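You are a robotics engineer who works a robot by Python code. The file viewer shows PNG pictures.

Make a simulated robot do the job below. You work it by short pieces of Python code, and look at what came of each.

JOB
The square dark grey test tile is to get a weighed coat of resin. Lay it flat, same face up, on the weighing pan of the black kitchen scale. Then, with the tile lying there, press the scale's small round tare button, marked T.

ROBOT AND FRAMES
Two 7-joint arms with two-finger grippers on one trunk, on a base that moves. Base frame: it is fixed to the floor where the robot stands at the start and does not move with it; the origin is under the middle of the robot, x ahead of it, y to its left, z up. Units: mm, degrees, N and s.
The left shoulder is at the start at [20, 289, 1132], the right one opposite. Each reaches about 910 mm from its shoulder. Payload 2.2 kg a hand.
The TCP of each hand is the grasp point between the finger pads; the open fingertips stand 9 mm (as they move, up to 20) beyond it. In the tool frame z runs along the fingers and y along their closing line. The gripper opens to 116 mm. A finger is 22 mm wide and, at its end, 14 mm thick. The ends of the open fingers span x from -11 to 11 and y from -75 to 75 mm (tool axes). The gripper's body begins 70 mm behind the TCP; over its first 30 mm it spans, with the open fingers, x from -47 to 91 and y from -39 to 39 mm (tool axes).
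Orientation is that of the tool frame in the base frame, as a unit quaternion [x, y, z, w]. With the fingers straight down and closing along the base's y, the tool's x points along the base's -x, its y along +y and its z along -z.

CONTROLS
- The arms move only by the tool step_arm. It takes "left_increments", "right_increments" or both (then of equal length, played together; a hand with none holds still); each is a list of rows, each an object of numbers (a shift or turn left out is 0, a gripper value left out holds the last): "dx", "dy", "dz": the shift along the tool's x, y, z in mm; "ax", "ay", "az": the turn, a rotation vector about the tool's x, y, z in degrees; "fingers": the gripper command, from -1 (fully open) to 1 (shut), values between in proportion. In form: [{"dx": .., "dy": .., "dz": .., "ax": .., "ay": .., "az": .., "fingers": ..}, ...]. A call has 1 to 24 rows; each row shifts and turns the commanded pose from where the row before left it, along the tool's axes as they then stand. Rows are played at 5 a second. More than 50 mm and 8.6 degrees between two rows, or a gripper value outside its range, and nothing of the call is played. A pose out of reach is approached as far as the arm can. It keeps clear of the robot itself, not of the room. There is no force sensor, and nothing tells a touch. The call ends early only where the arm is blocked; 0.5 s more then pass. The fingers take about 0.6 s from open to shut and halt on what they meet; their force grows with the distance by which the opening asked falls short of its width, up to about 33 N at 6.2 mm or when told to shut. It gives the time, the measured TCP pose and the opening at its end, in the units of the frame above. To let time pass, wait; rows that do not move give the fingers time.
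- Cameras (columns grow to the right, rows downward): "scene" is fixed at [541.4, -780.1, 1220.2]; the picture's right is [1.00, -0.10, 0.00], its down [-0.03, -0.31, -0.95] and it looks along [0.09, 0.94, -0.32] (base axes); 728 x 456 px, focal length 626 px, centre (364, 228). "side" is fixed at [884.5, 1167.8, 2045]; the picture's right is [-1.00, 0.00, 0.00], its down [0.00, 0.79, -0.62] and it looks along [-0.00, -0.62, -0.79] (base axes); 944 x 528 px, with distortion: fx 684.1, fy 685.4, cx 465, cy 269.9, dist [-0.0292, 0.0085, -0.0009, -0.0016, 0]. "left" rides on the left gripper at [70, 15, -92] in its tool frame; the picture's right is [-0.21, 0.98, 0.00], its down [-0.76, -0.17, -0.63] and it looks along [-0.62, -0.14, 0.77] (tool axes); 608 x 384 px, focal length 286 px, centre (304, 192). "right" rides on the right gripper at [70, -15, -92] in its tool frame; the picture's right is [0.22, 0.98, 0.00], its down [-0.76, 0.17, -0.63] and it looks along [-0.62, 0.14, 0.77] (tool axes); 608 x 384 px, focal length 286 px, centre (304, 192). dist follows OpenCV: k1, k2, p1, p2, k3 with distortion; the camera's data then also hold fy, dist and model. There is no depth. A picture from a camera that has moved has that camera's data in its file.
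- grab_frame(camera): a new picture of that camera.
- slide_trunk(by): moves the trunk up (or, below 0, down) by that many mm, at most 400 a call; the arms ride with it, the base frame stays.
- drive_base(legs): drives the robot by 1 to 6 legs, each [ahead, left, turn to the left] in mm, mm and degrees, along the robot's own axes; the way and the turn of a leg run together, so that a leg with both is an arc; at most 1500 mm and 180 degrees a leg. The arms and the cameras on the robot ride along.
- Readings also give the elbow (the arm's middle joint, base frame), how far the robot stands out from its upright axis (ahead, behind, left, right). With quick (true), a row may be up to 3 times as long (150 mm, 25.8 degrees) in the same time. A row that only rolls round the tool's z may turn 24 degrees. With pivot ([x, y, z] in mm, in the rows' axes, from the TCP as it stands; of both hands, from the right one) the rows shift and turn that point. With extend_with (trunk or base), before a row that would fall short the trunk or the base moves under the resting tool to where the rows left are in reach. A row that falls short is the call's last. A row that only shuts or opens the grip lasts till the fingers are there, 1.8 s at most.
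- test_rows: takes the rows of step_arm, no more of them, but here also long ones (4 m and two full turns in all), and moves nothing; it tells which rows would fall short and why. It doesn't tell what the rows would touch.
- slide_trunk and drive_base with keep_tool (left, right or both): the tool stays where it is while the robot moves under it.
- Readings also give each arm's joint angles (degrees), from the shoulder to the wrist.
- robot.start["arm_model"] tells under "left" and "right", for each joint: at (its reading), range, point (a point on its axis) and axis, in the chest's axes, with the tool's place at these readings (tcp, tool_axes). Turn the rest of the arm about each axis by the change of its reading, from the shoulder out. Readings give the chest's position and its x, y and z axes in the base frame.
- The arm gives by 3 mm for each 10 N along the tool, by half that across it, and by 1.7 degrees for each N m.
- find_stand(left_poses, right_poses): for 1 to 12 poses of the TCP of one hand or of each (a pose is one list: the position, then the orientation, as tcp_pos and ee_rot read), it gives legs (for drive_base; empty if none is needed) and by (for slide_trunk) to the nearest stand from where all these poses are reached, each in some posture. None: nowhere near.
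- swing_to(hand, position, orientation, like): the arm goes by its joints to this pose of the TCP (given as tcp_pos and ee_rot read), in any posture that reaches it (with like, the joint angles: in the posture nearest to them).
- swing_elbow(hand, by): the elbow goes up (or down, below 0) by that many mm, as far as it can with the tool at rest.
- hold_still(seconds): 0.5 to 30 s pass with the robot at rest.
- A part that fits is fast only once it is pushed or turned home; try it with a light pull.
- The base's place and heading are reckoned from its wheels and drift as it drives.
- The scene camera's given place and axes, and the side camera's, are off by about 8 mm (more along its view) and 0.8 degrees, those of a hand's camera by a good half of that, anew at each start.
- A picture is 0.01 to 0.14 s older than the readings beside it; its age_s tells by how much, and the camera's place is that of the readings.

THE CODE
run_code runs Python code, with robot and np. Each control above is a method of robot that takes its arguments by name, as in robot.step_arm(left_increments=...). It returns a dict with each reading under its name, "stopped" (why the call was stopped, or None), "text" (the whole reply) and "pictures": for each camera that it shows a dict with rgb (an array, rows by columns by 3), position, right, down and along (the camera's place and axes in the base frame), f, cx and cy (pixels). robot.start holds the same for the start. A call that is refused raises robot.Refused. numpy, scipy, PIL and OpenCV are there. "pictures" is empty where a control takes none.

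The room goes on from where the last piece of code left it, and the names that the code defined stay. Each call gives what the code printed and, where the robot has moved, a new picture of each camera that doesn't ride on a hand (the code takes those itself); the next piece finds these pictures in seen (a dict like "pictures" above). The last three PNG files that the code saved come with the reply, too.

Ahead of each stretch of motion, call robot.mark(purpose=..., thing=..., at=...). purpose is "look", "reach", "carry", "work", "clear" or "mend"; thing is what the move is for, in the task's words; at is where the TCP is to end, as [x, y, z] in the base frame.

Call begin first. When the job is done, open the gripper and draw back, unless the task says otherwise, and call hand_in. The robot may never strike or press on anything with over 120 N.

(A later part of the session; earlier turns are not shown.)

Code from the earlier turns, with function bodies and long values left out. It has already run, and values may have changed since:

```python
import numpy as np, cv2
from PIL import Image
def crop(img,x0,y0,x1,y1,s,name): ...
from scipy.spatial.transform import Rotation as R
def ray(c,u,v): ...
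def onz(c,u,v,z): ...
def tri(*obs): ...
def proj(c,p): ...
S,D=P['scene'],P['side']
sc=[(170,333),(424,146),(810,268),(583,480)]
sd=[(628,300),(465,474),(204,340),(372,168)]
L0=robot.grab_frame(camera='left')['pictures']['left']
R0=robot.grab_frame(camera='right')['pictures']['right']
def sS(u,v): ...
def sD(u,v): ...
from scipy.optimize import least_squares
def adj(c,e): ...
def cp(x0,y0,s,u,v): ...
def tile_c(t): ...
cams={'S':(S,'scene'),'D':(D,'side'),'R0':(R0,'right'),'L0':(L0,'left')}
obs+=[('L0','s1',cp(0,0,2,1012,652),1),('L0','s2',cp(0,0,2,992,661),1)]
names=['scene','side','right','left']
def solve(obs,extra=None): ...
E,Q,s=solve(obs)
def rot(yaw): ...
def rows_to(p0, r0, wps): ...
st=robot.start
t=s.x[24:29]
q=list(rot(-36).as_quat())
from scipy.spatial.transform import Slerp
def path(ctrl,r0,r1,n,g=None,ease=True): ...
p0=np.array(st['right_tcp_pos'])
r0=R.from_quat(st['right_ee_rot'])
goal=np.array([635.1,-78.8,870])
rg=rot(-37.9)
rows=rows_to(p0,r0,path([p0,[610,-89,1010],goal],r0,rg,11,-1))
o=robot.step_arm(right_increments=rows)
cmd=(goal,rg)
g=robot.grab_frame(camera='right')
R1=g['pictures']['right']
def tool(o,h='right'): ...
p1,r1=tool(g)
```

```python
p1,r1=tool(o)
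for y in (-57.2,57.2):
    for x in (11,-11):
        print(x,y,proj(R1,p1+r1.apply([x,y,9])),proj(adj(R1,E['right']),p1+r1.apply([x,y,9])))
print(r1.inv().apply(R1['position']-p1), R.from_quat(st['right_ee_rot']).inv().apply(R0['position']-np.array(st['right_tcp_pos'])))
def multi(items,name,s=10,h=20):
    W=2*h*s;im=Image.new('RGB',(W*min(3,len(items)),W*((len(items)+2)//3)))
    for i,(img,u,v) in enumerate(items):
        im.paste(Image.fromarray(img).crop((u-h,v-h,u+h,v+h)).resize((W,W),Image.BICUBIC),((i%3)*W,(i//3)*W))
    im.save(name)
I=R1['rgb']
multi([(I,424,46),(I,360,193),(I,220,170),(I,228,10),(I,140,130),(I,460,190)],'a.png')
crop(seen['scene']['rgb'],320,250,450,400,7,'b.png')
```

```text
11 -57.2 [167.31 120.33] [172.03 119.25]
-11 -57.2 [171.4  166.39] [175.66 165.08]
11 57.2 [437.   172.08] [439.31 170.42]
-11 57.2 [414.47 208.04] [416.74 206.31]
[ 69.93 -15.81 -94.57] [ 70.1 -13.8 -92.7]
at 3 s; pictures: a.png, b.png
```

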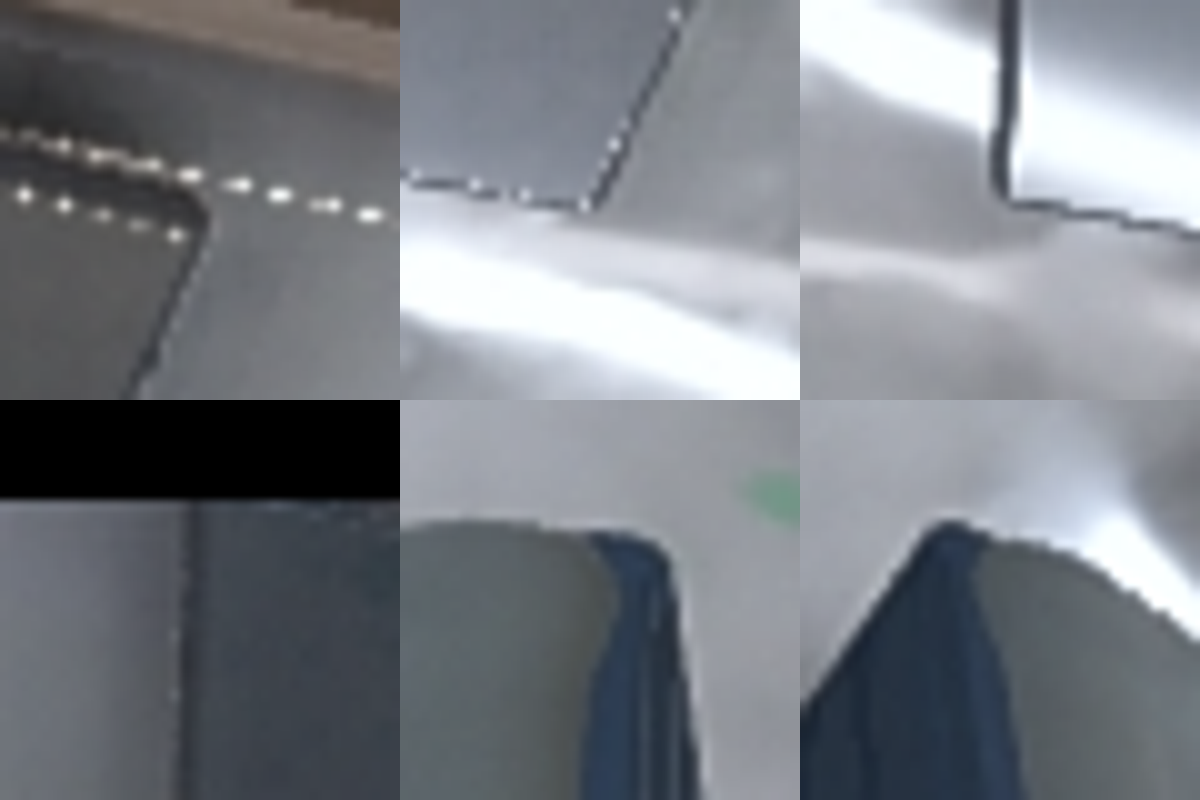

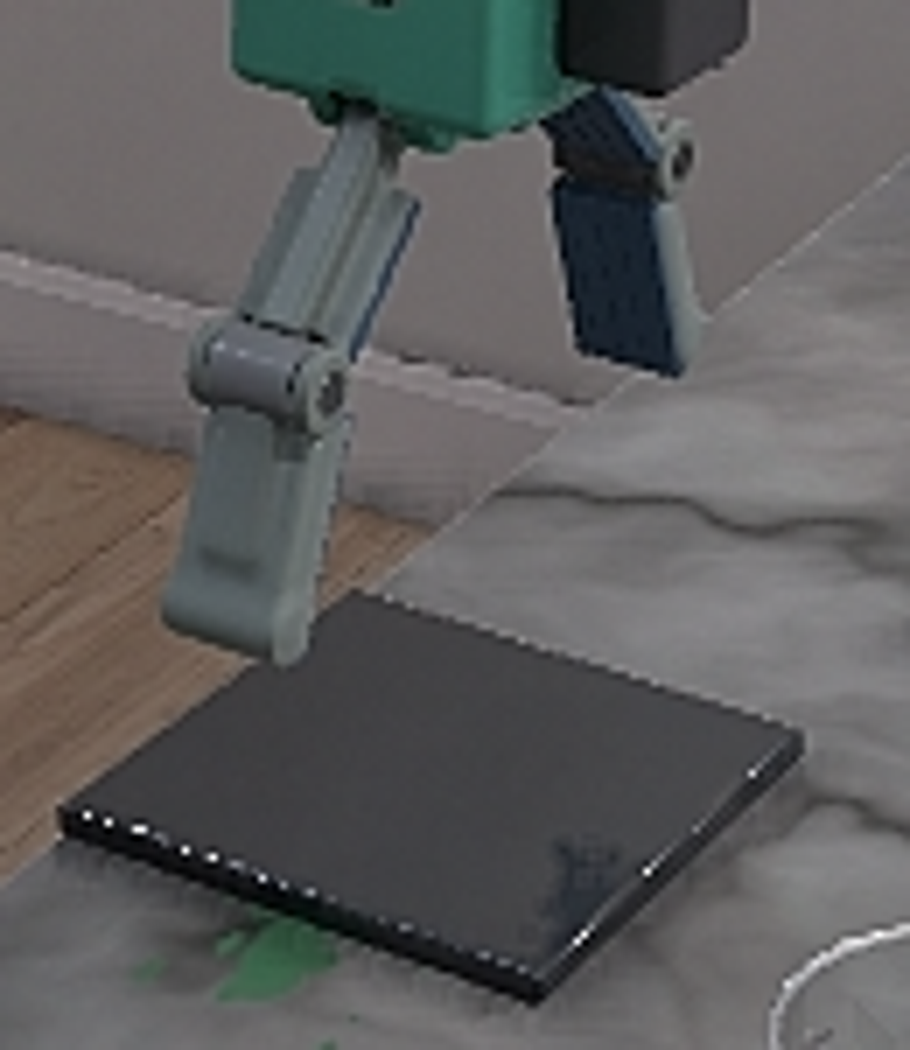

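```python
Mt=np.array([r1.inv().apply(R1[k]) for k in ('right','down','along')]);print(Mt)
CT=dict(position=np.array([70,-15,-92.]),right=Mt[0],down=Mt[1],along=Mt[2],f=286.4,cx=304,cy=192)
def onx(c,u,v,x):
    o_,d=ray(c,u,v);return o_+d*(x-o_[0])/d[0]
for uv in [(146,123.3),(454.5,181.5),(151,170),(431,217),(89,204.5),(502,264)]:
    print(uv,onx(CT,*uv,11),onx(CT,*uv,-11))
cams['R1']=(R1,'right')
obs2=obs+[('R1','B',(404+20.0-.5,26+23.9-.5),.6),('R1','C',(340+19.3-.5,173+21.2-.5),.6),('R1','D',(200+20.5-.5,150+20.3-.5),.6),('R1','st',cp(0,0,2,136,73),1)]
E,Q,s=solve(obs2);print(E);print(s.fun[:2*len(obs2)].reshape(-1,2).T)
Sa=adj(S,E['scene'])
for uv in [(578,350),(682,378),(165,625),(288,665)]:
    o_,d=ray(Sa,*cp(320,250,7,*uv));ot=r1.inv().apply(o_-p1);dt=r1.inv().apply(d)
    print(uv,[ot+dt*(y-ot[1])/dt[1] for y in ((57,61,65) if uv[0]>500 else (-65,-70,-75))])
crop(I,40,110,200,330,5,'a.png');crop(I,400,170,540,350,6,'b.png')
```

```text
[[ 0.21  0.98  0.  ]
 [-0.76  0.17 -0.63]
 [-0.62  0.14  0.77]]
(146, 123.3) [ 11.   -62.21   6.54] [-11.   -79.81  43.28]
(454.5, 181.5) [11.   64.32  6.55] [-11.   93.9  43.3]
(151, 170) [ 11.   -49.97 -19.97] [-11.   -63.01   6.89]
(431, 217) [ 11.    43.36 -19.93] [-11.    65.12   6.94]
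(89, 204.5) [ 11.   -57.96 -37.72] [-11.   -73.98 -17.48]
(502, 264) [ 11.    61.15 -36.96] [-11.    89.55 -16.44]
cost 8.172537577871829 tile [635.72 -78.83 807.18 -37.93  97.83] +- [1.61 1.81 2.71 0.24 0.53]
{'scene': array([ 0.96,  2.05,  6.3 , -0.04,  0.1 , -0.5 ]), 'side': array([-0.38, -1.34, -1.48,  0.46,  0.  ,  0.12]), 'right': array([-2.6 ,  0.02, -0.66, -0.19,  0.08,  0.  ]), 'left': array([ 1.35, -0.32, -0.97,  0.  , -0.07,  0.1 ])}
[[ 0.96 -0.12 -0.28 -0.27 -0.49 -0.1   0.01 -0.2  -0.66  0.65 -0.48 -0.17
   0.66  0.22 -0.33  0.06  0.04 -0.   -0.   -0.7  -0.47 -0.06 -0.04  0.91
   0.57 -0.29 -0.28  0.12  0.11 -0.22  0.88  0.29 -0.53 -0.17  0.17 -0.09
  -0.23  0.04  0.31]
 [ 0.34 -0.17  0.3   0.22 -0.43 -0.42 -0.25  0.3  -0.22  0.96 -0.79 -0.71
  -0.29  0.52  0.18 -0.02  0.02  0.   -0.    0.18 -0.23  0.02 -0.02 -0.23
   0.27 -0.23 -0.09  0.17 -0.    0.17  0.05  0.52 -0.34 -0.31  0.15 -0.66
   0.77 -0.14  0.29]]
(578, 350) [array([ 4.08, 57.  ,  2.94]), array([ 6.24, 61.  ,  5.04]), array([ 8.39, 65.  ,  7.13])]
(682, 378) [array([-17.98,  57.  ,   2.95]), array([-15.96,  61.  ,   5.05]), array([-13.94,  65.  ,   7.14])]
(165, 625) [array([ 15.05, -65.  ,   9.3 ]), array([ 11.66, -70.  ,   6.04]), array([  8.26, -75.  ,   2.77])]
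(288, 665) [array([ -9.44, -65.  ,   9.36]), array([-12.61, -70.  ,   6.09]), array([-15.78, -75.  ,   2.83])]
at 3 s; pictures: a.png, b.png
```

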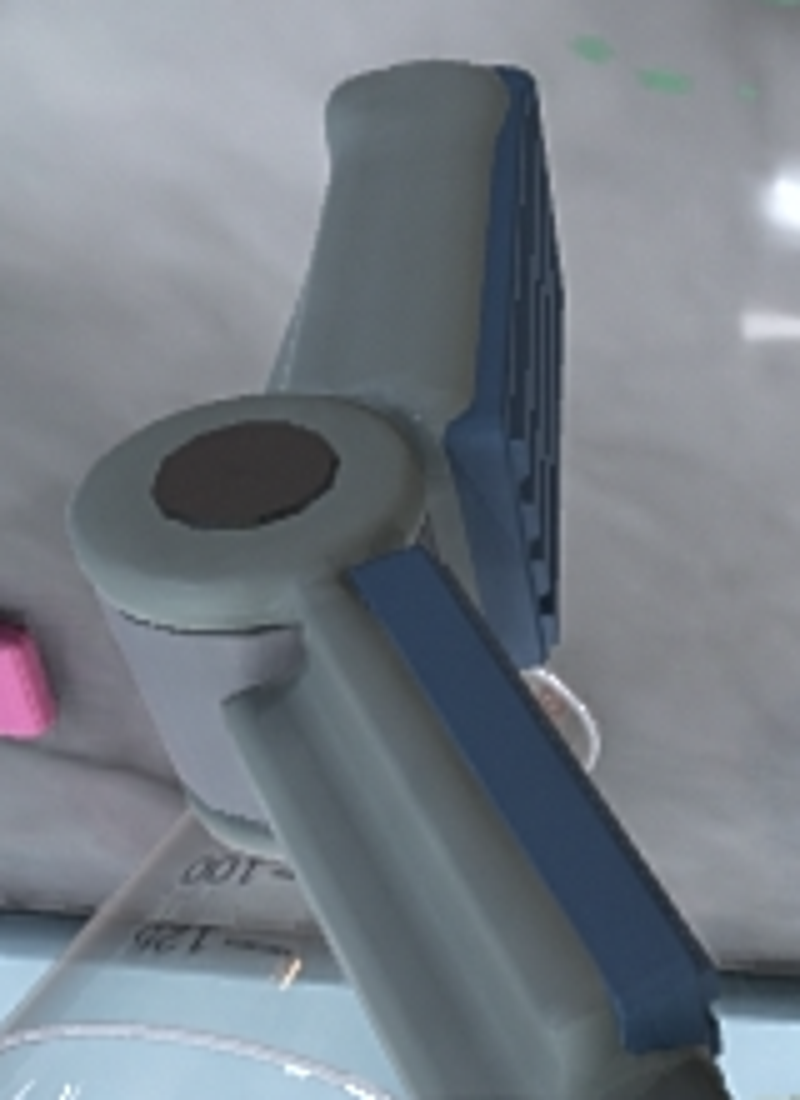

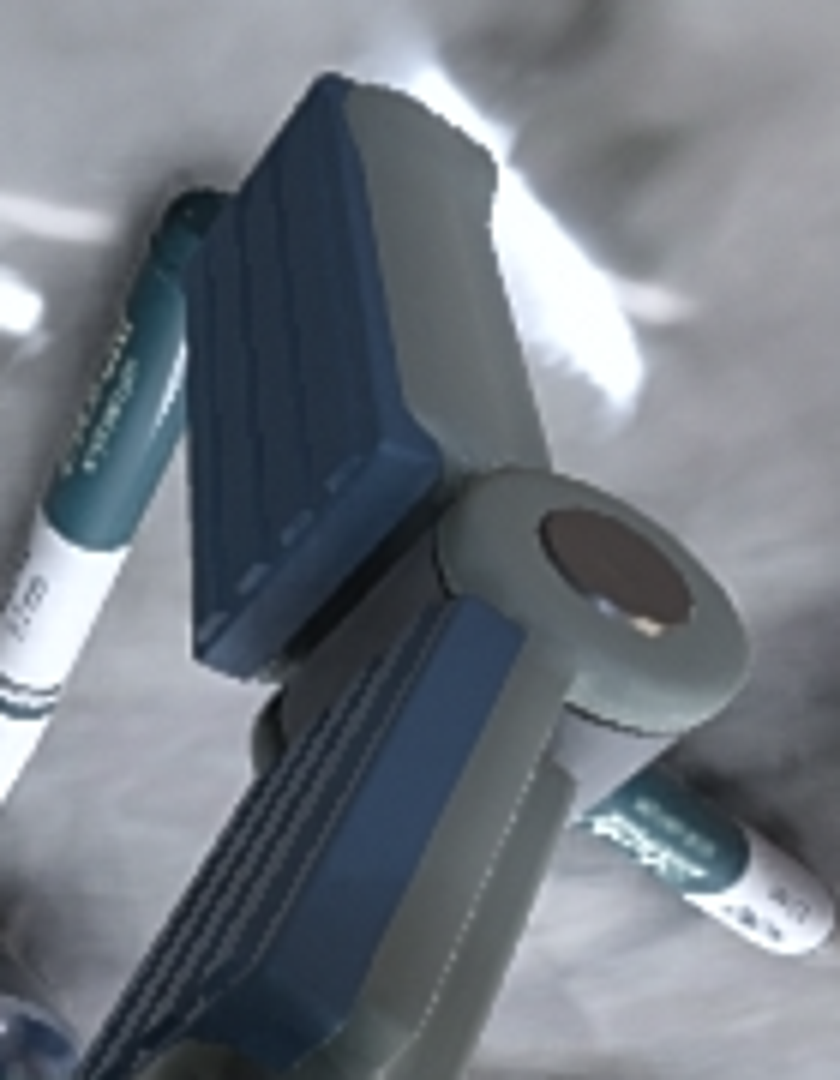

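```python
for n,uv in [('padL prox',cp(40,110,5,503,425)),('padR prox',cp(400,170,6,385,442)),('padL tip',cp(40,110,5,533,72)),('padR tip',cp(400,170,6,322,76)),('outL',cp(40,110,5,328,100)),('outR',cp(400,170,6,497,165)),('endL',cp(40,110,5,420,60)),('endR',cp(400,170,6,410,95))]:
    print(n,onx(CT,*uv,11))
for n,uv in [('padL prox far',cp(40,110,5,557,645)),('padR prox far',cp(400,170,6,194,655)),('padL tip far',cp(40,110,5,563,295)),('padR tip far',cp(400,170,6,186,272))]:
    print(n,onx(CT,*uv,-11))
for x in (11,13,14): print('hinge',x,onx(CT,*cp(40,110,5,246,474),x),onx(CT,*cp(400,170,6,617,568),x))
print('prox pad',[onx(CT,*uv,11) for uv in (cp(40,110,5,420,547),cp(40,110,5,705,990))])
# tile thickness from the scene picture
for a,b,n in [((60,808),(62,838),'A'),((538,978),(538,1005),'D'),((805,735),(804,758),'C')]:
    pt=Q[n];print(n,(b[1]-a[1])/7/(proj(Sa,pt-[0,0,1])-proj(Sa,pt))[1])
```

```text
padL prox [ 11.   -48.37 -31.27]
padR prox [ 11.    51.03 -30.39]
padL tip [ 11.   -62.01   6.13]
padR tip [11.   63.35  5.8 ]
outL [ 11.   -71.85  -2.5 ]
outR [11.   73.42 -1.49]
endL [ 11.   -69.3    4.85]
endR [11.   70.18  5.47]
padL prox far [-11.   -49.12 -28.38]
padR prox far [-11.    51.98 -29.11]
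padL tip far [-11.   -63.     7.99]
padR tip far [-11.    65.45   8.51]
hinge 11 [ 11.   -58.06 -37.66] [ 11.    61.24 -37.01]
hinge 13 [ 13.   -56.6  -39.51] [ 13.    58.66 -38.87]
hinge 14 [ 14.   -55.87 -40.43] [ 14.    57.36 -39.81]
prox pad [array([ 11. , -48.3, -40.8]), array([ 11.  , -27.74, -61.82])]
A 6.074214770100596
D 5.190956102242395
C 4.797321965948656
at 3 s; pictures: none, as the robot has not moved
```

```python
goal=np.array([635.4,-79.3,834.])
rows=rows_to(cmd[0],cmd[1],path([cmd[0],goal],cmd[1],rg,4,-0.68))
robot.mark(purpose='reach',thing='square dark grey test tile',at=[635.4,-79.3,818])
o=robot.step_arm(right_increments=rows);print(o['text']);cmd=(goal,rg)
R2=robot.grab_frame(camera='right')['pictures']['right'];p2,r2=tool(o)
print(r2.inv().apply(R2['position']-p2))
crop(R2['rgb'],0,0,608,384,2,'a.png')
print({n:proj(adj(R2,E['right']),Q[n]) for n in 'ABCD'})
crop(robot.grab_frame(camera='scene')['pictures']['scene']['rgb'],320,270,450,400,8,'b.png')
```

```text
clock: 4.5
left_tcp_pos: [472.6, 185.3, 1006.9]
left_ee_rot: [0.0, 1.0, 0.0, -0.001]
left_finger_gap: 114.4
left_joint angles: [151.2, -3.5, 13.8, 107.1, -5.2, -44.1, 17.5]
left_elbow: [221.3, 259.2, 1435.6]
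right_tcp_pos: [635.3, -78.7, 836.0]
right_ee_rot: [0.324, 0.946, -0.002, -0.001]
right_finger_gap: 95.7
right_joint angles: [108.5, -12.9, 16.4, 54.3, -14.3, -54.9, 63.5]
right_elbow: [366.0, -199.4, 1217.5]
right joints allow a turn about the tool's z of: [110.0, -250.0]
trunk travel left (down, up): [-275.0, 215.0]
robot x, y, heading: [0.7, 0.9, 0.1]
stands out: [692.0, 292.0, 350.0, 357.0]
chest position: [5.8, 1.9, 1131.4]
chest axes: [[1.0, 0.0, -0.0047], [0.0, 1.0, -0.0006], [0.0047, 0.0006, 1.0]]
[ 69.4  -15.62 -93.59]
{'A': array([209.7 ,   5.69]), 'B': array([453.68,  67.98]), 'C': array([368.16, 229.29]), 'D': array([206.97, 203.02])}
at 5 s; pictures: scene, side, a.png, b.png
```

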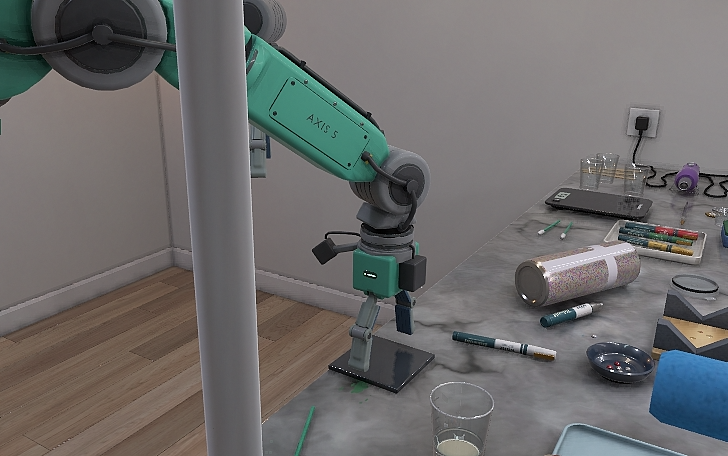

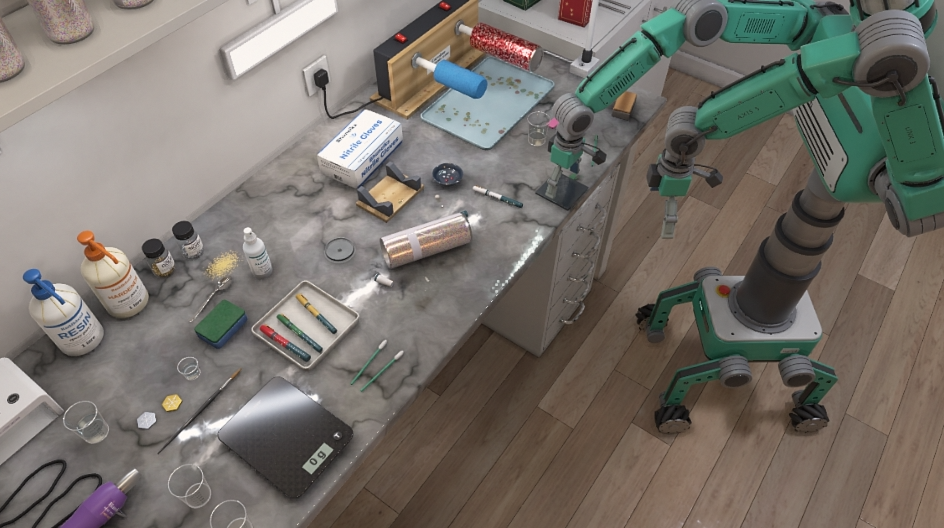

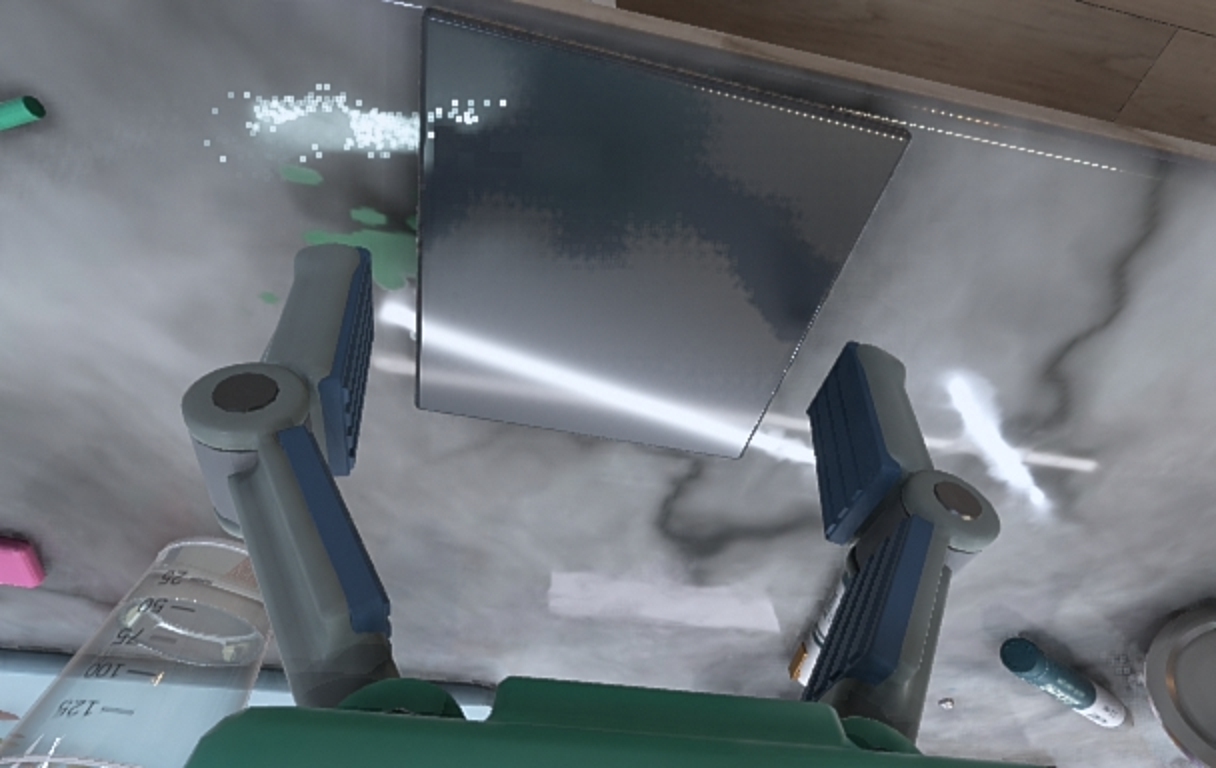

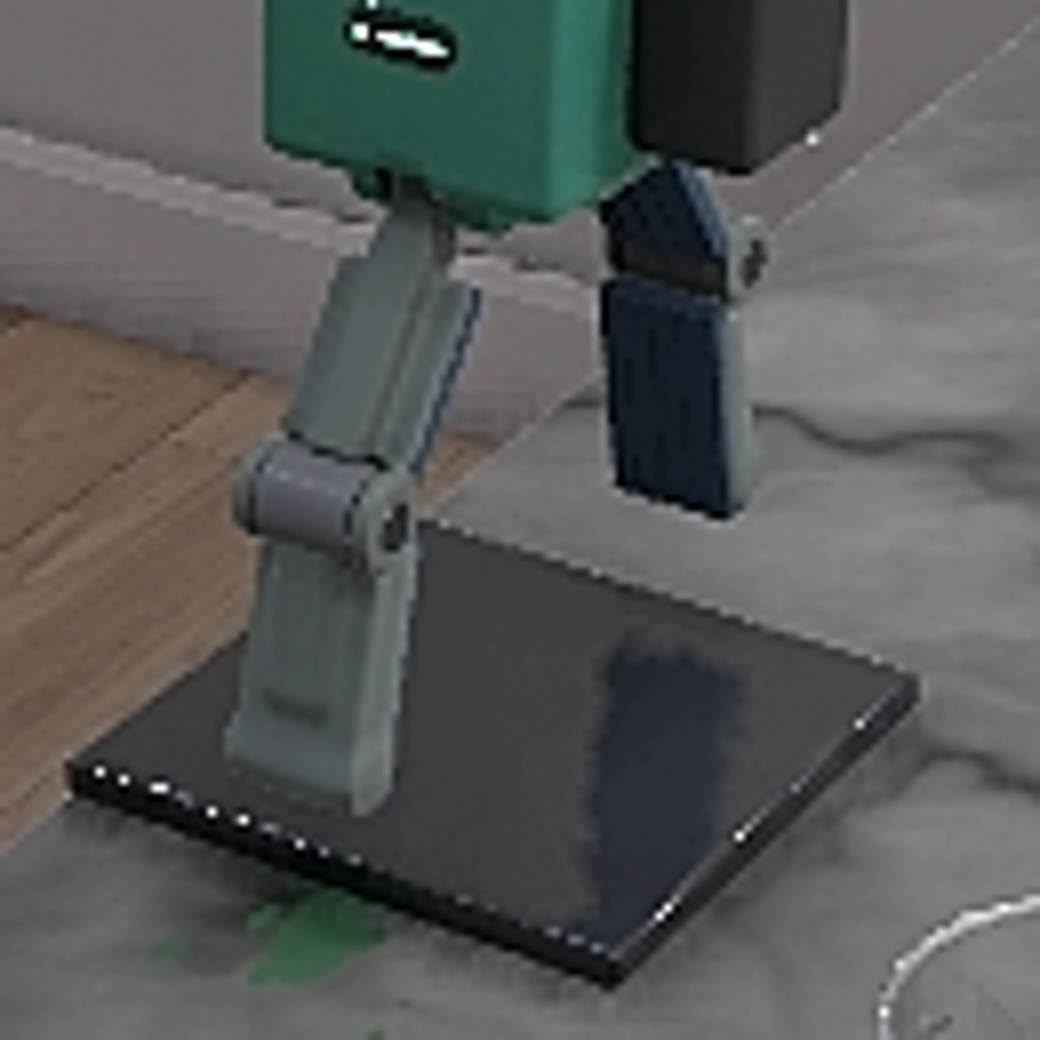

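```python
I=R2['rgb']
multi([(I,214,12),(I,452,68),(I,370,228),(I,210,204),(I,180,130),(I,430,180)],'a.png')
crop(I,80,110,230,250,7,'b.png');crop(I,380,160,510,280,8,'c.png')
```

```text
at 5 s; pictures: a.png, b.png, c.png
```

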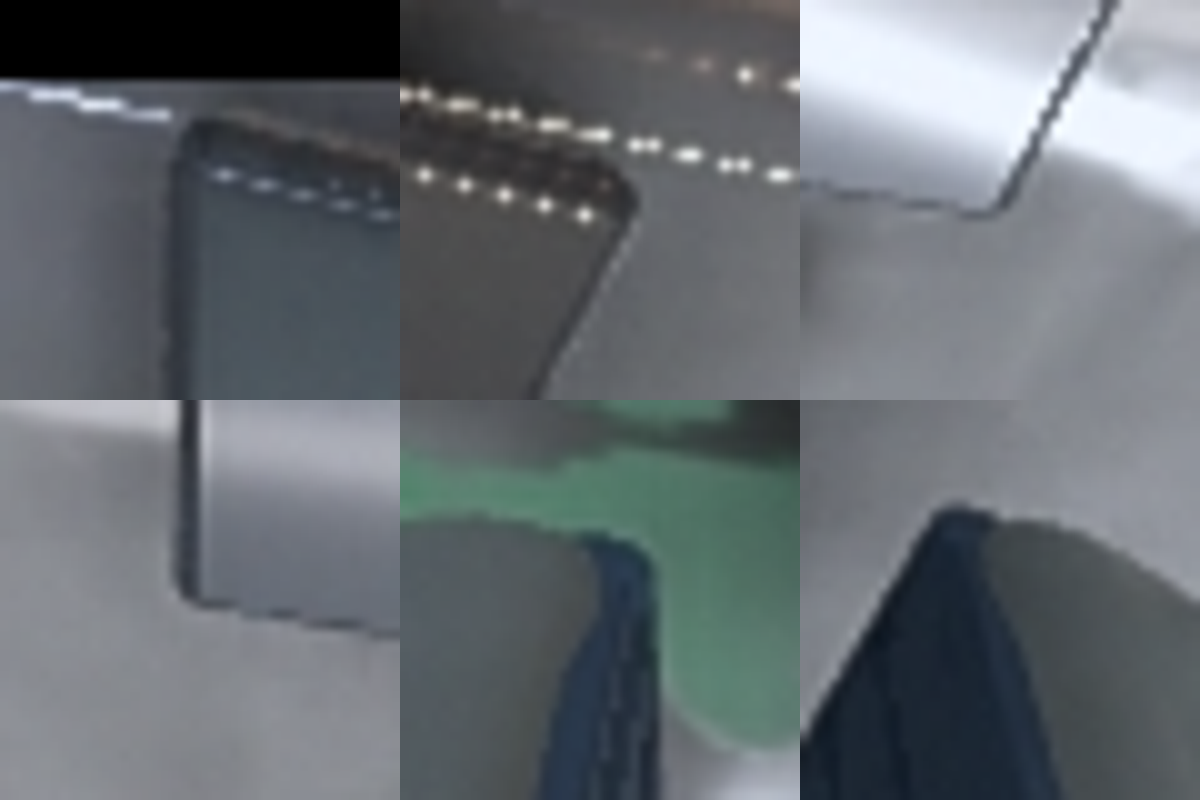

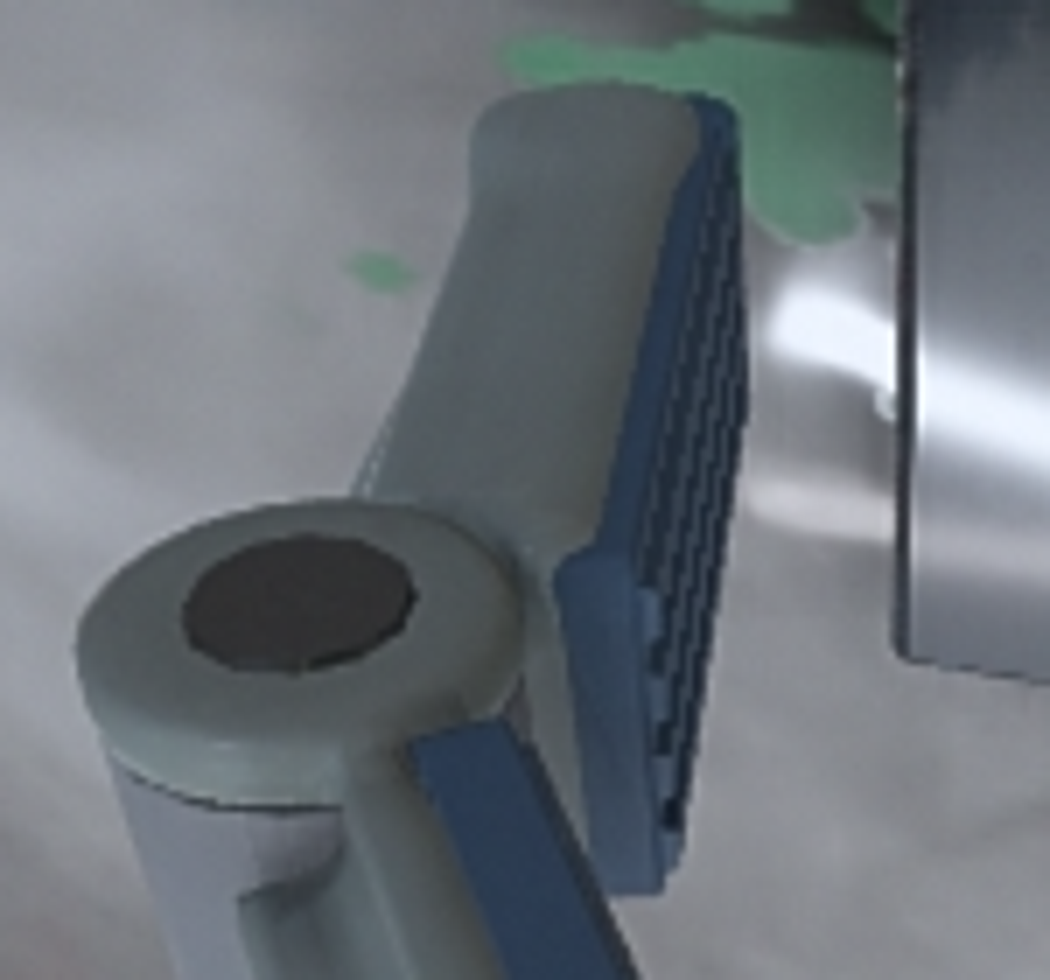

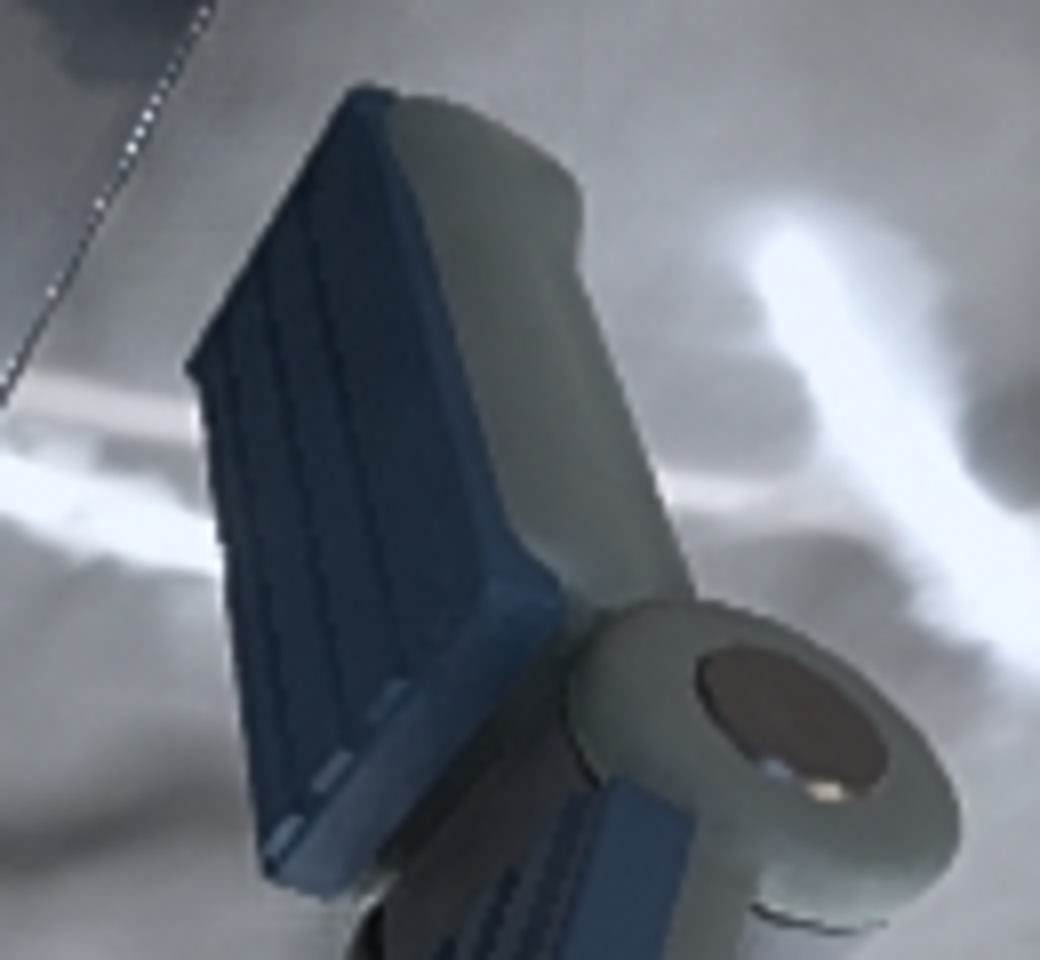

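```python
c2={'A':(194+19.0-.5,-8+16.3-.5),'B':(432+23.0-.5,48+22.0-.5),'C':(350+20.0-.5,208+21.7-.5),'D':(190+19.2-.5,184+20.4-.5)}
cams['R2']=(R2,'right')
obs3=obs2+[('R2',n,uv,.6) for n,uv in c2.items()]+[('R2','st',cp(0,0,2,33,108),1)]
E,Q,s=solve(obs3);print(E);print(s.fun[:2*len(obs3)].reshape(-1,2).T[:,-9:])
for nm,C in (('nominal',CT),('adj',adj(CT,E['right']))):
    print(nm)
    for n,uv,x in [('tipL',cp(80,110,7,735,103),11),('tipR',cp(380,160,8,352,88),11),('tipLfar',cp(80,110,7,750,405),-11),('tipRfar',cp(380,160,8,186,370),-11),('proxL',cp(80,110,7,630,555),11),('proxR',cp(380,160,8,490,580),11),('endL',cp(80,110,7,605,82),11),('endR',cp(380,160,8,450,104),11)]:
        print(' ',n,onx(C,*uv,x))
    def f(x):
        T=tile_c([x[0],x[1],x[2],x[3],97.8]);m=dict(A='D',B='C',C='B',D='A')
        return np.concatenate([proj(C,T[m[n]])-c2[n] for n in 'ABCD'])
    ss=least_squares(f,[0,0,28,0]);print(' tile in tool',ss.x,ss.fun)
print('tile in tool by BA',r2.inv().apply(s.x[24:27]-p2))
```

```text
cost 15.296264214942811 tile [635.23 -77.51 807.56 -38.    97.61] +- [1.55 1.7  2.64 0.2  0.48]
{'scene': array([ 0.22,  1.84,  7.92, -0.01,  0.12, -0.48]), 'side': array([-0.25, -1.37, -0.85,  0.44,  0.02,  0.14]), 'right': array([-2.97, -1.11, -1.96, -0.31,  0.31,  0.24]), 'left': array([ 1.91, -0.5 , -1.13,  0.  , -0.04,  0.13])}
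[[ 0.49  0.49  1.62  1.25 -0.63 -0.18 -0.93 -0.41 -0.72]
 [ 0.75  0.6   0.6   1.44 -0.43 -0.63 -0.07 -0.44 -0.89]]
nominal
  tipL [ 11.   -49.83  11.24]
  tipR [11.   51.29 10.81]
  tipLfar [-11.   -50.35  12.82]
  tipRfar [-11.    51.96  11.87]
  proxL [ 11.   -42.06 -27.05]
  proxR [ 11.    44.31 -26.83]
  endL [ 11.   -56.64  10.82]
  endR [11.   57.26 11.11]
 tile in tool [-0.04  4.01 31.4   0.29] [-0.    0.12  0.08 -0.21 -0.25  0.3   0.12 -0.18]
adj
  tipL [ 11.   -52.96  12.26]
  tipR [11.   49.93 11.04]
  tipLfar [-11.   -53.31  13.29]
  tipRfar [-11.    50.29  11.54]
  proxL [ 11.   -45.42 -26.6 ]
  proxR [ 11.    42.66 -27.05]
  endL [ 11.   -59.89  11.88]
  endR [11.  56.  11.3]
 tile in tool [ 0.95  1.71 30.06  0.36] [-0.02  0.16  0.27 -0.1  -0.38 -0.2   0.    0.06]
tile in tool by BA [ 0.77  1.02 28.43]
at 5 s; pictures: none, as the robot has not moved
```

```python
def apply_rows(cmd,rows):
    p,r=np.array(cmd[0],float),cmd[1]
    for w in rows:
        p=p+r.apply([w.get('dx',0),w.get('dy',0),w.get('dz',0)]);r=r*R.from_rotvec(np.radians([w.get('ax',0),w.get('ay',0),w.get('az',0)]))
    return p,r
rows=[dict(dy=2.4,dz=6,az=.3,fingers=-0.75),dict(dy=.7,dz=7),dict(dz=5.5),dict(dz=3.5)]
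cmd=apply_rows(cmd,rows)
robot.mark(purpose='reach',thing='square dark grey test tile',at=cmd[0].tolist())
o=robot.step_arm(right_increments=rows);print(o['text']);print(cmd[0])
R3=robot.grab_frame(camera='right')['pictures']['right'];p3,r3=tool(o)
print(r3.inv().apply(R3['position']-p3))
crop(R3['rgb'],0,0,608,384,2,'a.png')
crop(robot.grab_frame(camera='scene')['pictures']['scene']['rgb'],320,300,450,400,9,'b.png')
I=R3['rgb'];multi([(I,200,20),(I,478,83),(I,378,256),(I,200,228),(I,185,130),(I,425,180)],'c.png')
```

```text
clock: 5.7
left_tcp_pos: [472.6, 185.4, 1006.9]
left_ee_rot: [0.0, 1.0, 0.0, -0.001]
left_finger_gap: 114.4
left_joint angles: [151.2, -3.5, 13.8, 107.1, -5.2, -44.1, 17.5]
left_elbow: [221.3, 259.2, 1435.6]
right_tcp_pos: [635.5, -75.9, 814.7]
right_ee_rot: [0.328, 0.945, -0.003, -0.002]
right_finger_gap: 100.3
right_joint angles: [105.4, -13.6, 15.6, 51.9, -14.4, -54.3, 63.9]
right_elbow: [366.7, -193.8, 1196.6]
right joints allow a turn about the tool's z of: [110.0, -250.0]
trunk travel left (down, up): [-275.0, 215.0]
robot x, y, heading: [0.7, 0.9, 0.1]
stands out: [693.0, 292.0, 350.0, 357.0]
chest position: [5.9, 1.9, 1131.4]
chest axes: [[1.0, 0.0, -0.0047], [0.0, 1.0, -0.0007], [0.0047, 0.0007, 1.0]]
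[637.31 -76.86 812.  ]
[ 69.36 -15.63 -91.47]
at 6 s; pictures: scene, side, a.png, b.png, c.png
```

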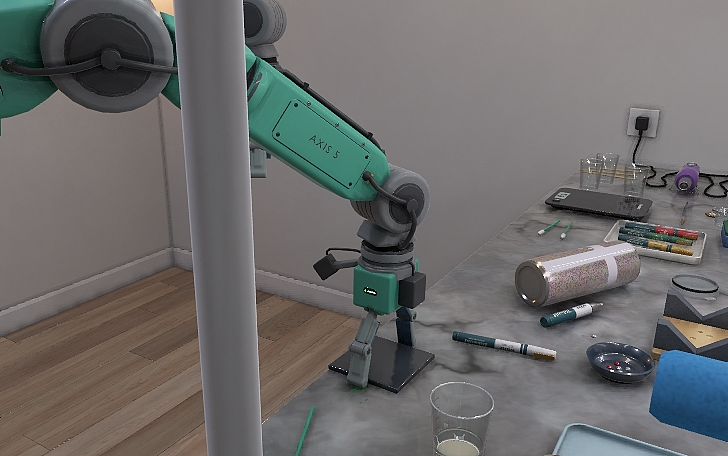

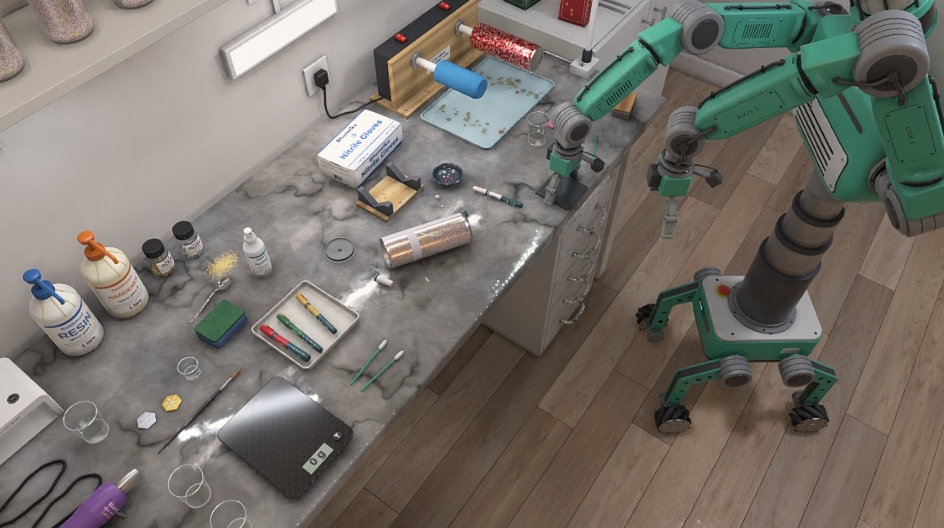

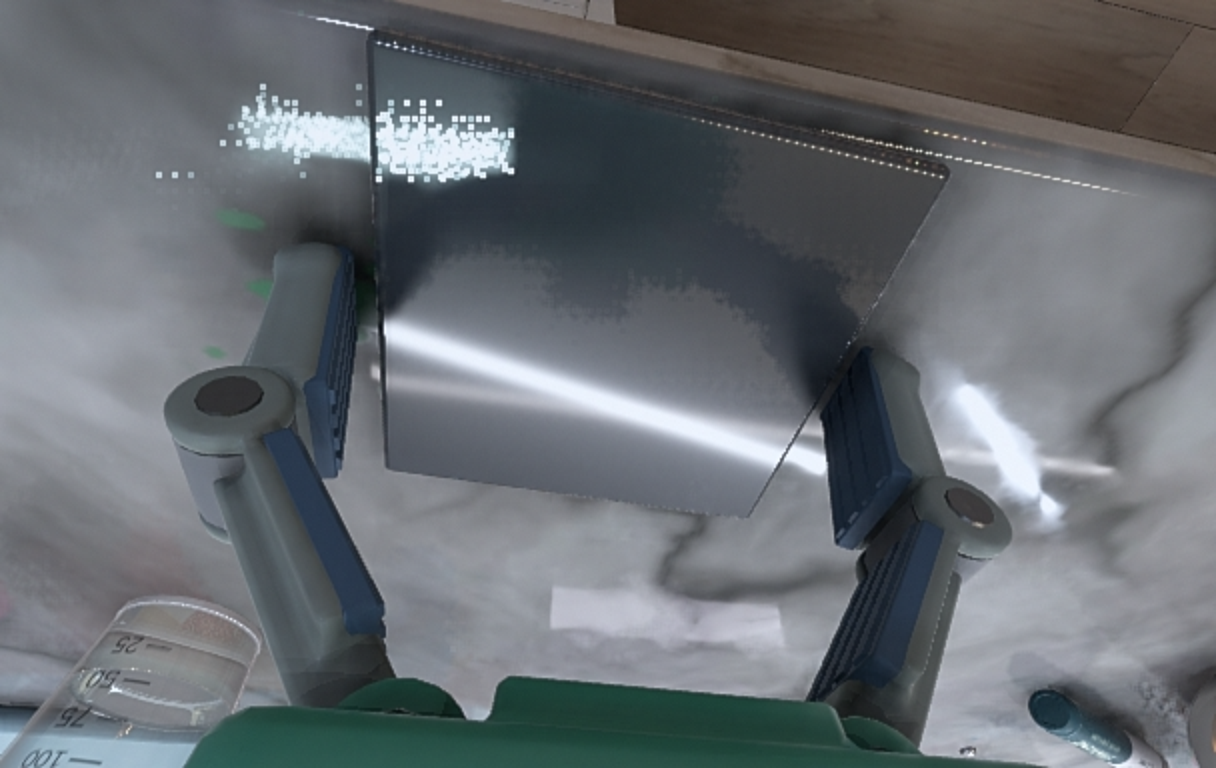

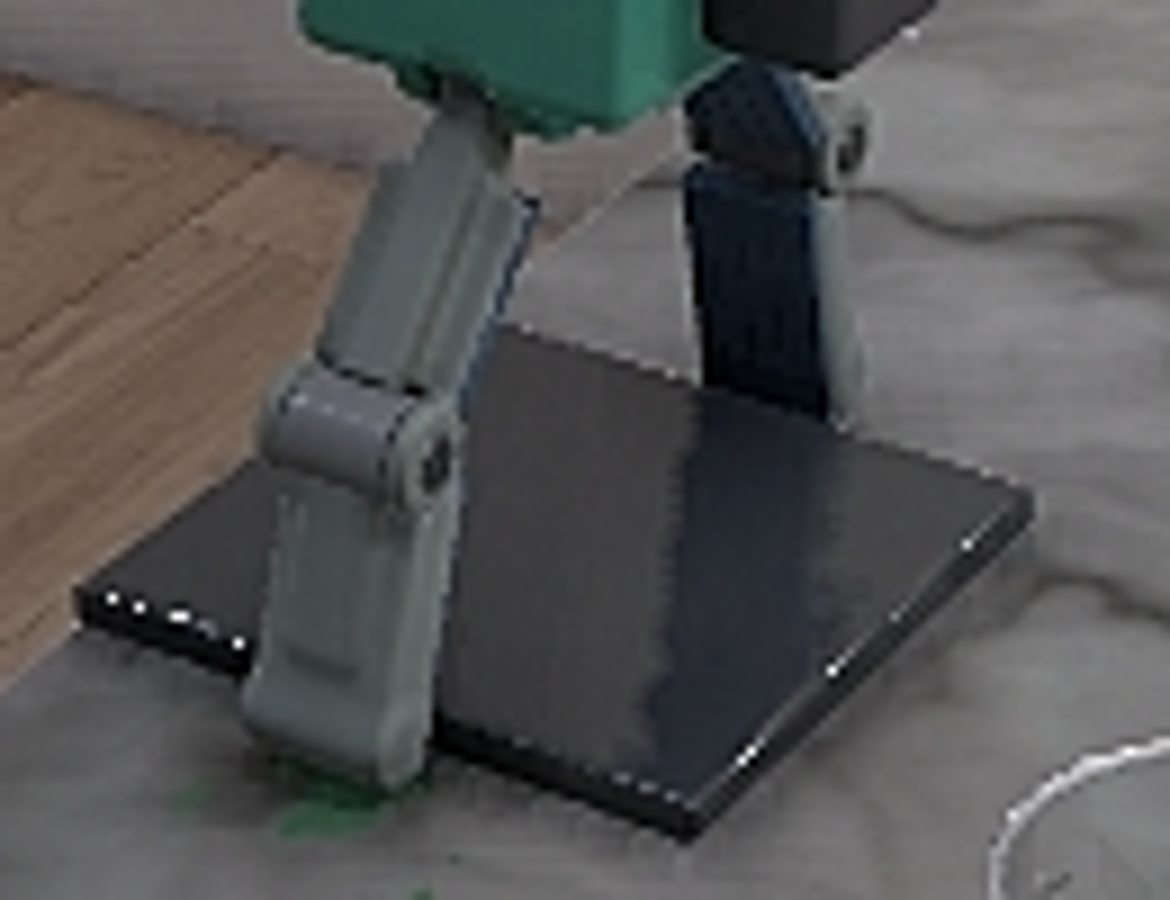

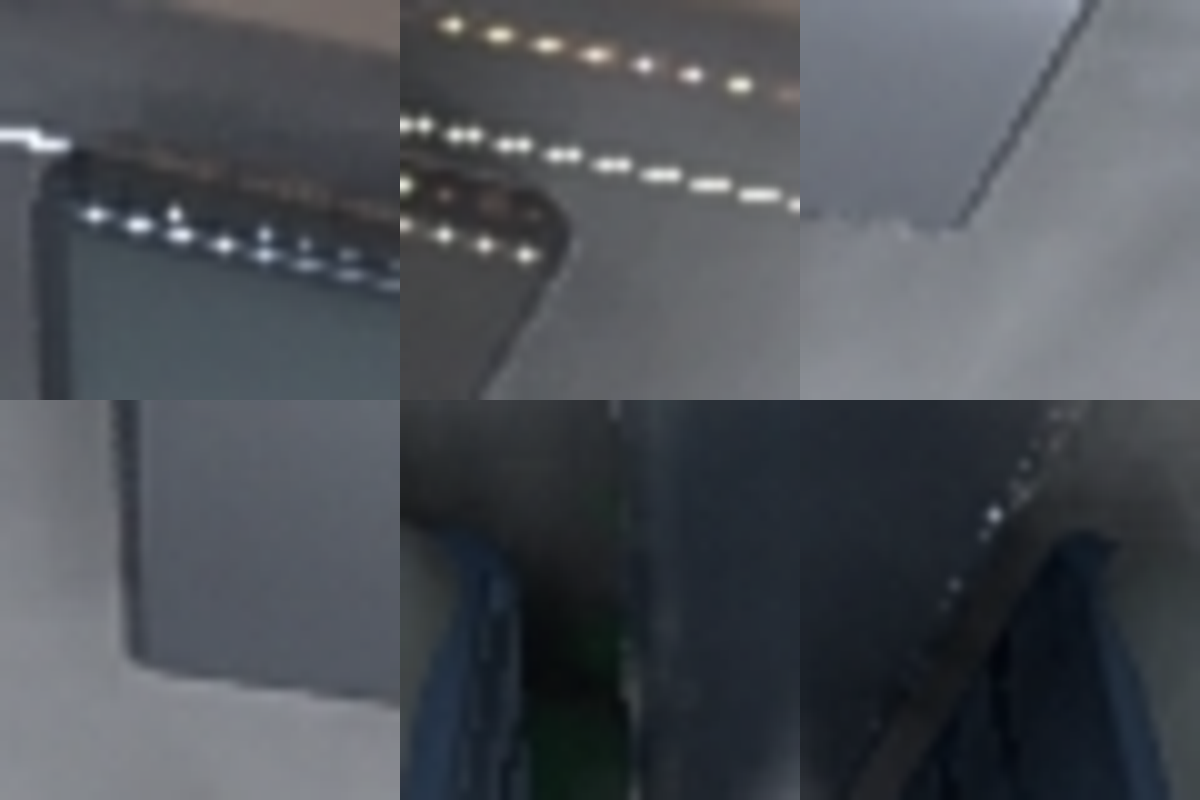

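```python
def tile_in_tool(c,w=97.8,full=False):
    def f(x):
        T=tile_c([0,0,0,0,w]);m=dict(A='D',B='C',C='B',D='A');rr=R.from_rotvec(np.radians([x[4],x[5],x[3]] if full else [0,0,x[3]]))
        return np.concatenate([proj(CT,x[:3]+rr.apply(T[m[n]]))-c[n] for n in c])
    ss=least_squares(f,[0,0,10,0,0,0] if full else [0,0,10,0]);return ss.x,ss.fun
c3={'A':(180+5.0-.5,0+20.3-.5),'B':(458+15.8-.5,63+26.0-.5),'C':(358+16.0-.5,236+23.3-.5),'D':(180+13.8-.5,208+26.6-.5)}
print(tile_in_tool(c3));print(tile_in_tool(c3,full=True));print(tile_in_tool(c2,full=True))
print(onx(CT,165+10.8-.5,110+14.0-.5,11),onx(CT,405+26.8-.5,160+13.7-.5,11))
S3=robot.grab_frame(camera='scene')['pictures']['scene'];Sa=adj(S3,E['scene'])
for y,z in [(-54,12),(-60,12.5),(-66,7)]:
    print(y,z,[(proj(Sa,p3+r3.apply([x,y,z]))+.5-[320,300])*9 for x in (11,-11)])
print({n:(proj(Sa,Q[n])+.5-[320,300])*9 for n in 'ABCD'})
```

```text
(array([-0.76,  1.64,  8.6 , -0.18]), array([ 0.1 ,  0.16,  0.15, -0.42, -0.62,  0.41,  0.19, -0.02]))
(array([-0.75,  1.67,  8.58, -0.15,  0.14,  0.09]), array([ 0.06,  0.19,  0.24, -0.36, -0.68,  0.18,  0.16,  0.03]))
(array([-0.02,  4.05, 31.36,  0.33,  0.24,  0.05]), array([ 0.04,  0.12,  0.12, -0.19, -0.3 ,  0.09,  0.04,  0.  ]))
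[ 11.   -53.03  10.44] [11.   54.62  9.79]
-54 12 [array([286.54, 710.84]), array([424.01, 760.98])]
-60 12.5 [array([261.5 , 734.09]), array([399.44, 784.9 ])]
-66 7 [array([236.36, 718.18]), array([375.14, 769.19])]
{'A': array([ 80.79, 590.91]), 'B': array([455.04, 310.97]), 'C': array([1031.82,  489.75]), 'D': array([693.88, 807.86])}
at 6 s; pictures: none, as the robot has not moved
```

```python
rows=[dict(dy=.7,dz=1.0,fingers=-0.65),dict(fingers=-0.3),dict(fingers=-0.3)]
cmd=apply_rows(cmd,rows)
robot.mark(purpose='reach',thing='square dark grey test tile',at=cmd[0].tolist())
o=robot.step_arm(right_increments=rows);print(o['text']);print(cmd[0])
R4=robot.grab_frame(camera='right')['pictures']['right'];p4,r4=tool(o)
print(r4.inv().apply(R4['position']-p4))
crop(R4['rgb'],0,0,608,384,2,'a.png')
crop(robot.grab_frame(camera='scene')['pictures']['scene']['rgb'],320,300,450,400,9,'b.png')
I=R4['rgb'];multi([(I,185,20),(I,478,83),(I,378,256),(I,195,228),(I,185,130),(I,425,180)],'c.png')
```

```text
clock: 6.7
left_tcp_pos: [472.4, 185.5, 1006.9]
left_ee_rot: [0.0, 1.0, 0.0, -0.001]
left_finger_gap: 114.4
left_joint angles: [151.1, -3.5, 13.8, 107.0, -5.2, -44.1, 17.5]
left_elbow: [219.4, 258.6, 1435.5]
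right_tcp_pos: [636.3, -75.0, 813.8]
right_ee_rot: [0.327, 0.945, -0.001, 0.003]
right_finger_gap: 93.5
right_joint angles: [105.6, -13.7, 15.5, 52.3, -14.4, -53.7, 64.1]
right_elbow: [366.8, -194.6, 1198.1]
right joints allow a turn about the tool's z of: [110.0, -250.0]
trunk travel left (down, up): [-275.0, 215.0]
robot x, y, heading: [0.7, 0.9, 0.1]
stands out: [692.0, 292.0, 350.0, 357.0]
chest position: [5.4, 2.1, 1131.4]
chest axes: [[1.0, 0.0, -0.0043], [0.0, 1.0, -0.0008], [0.0043, 0.0008, 1.0]]
[637.74 -76.31 811.  ]
[ 69.23 -15.71 -93.64]
at 7 s; pictures: scene, side, a.png, b.png, c.png
```

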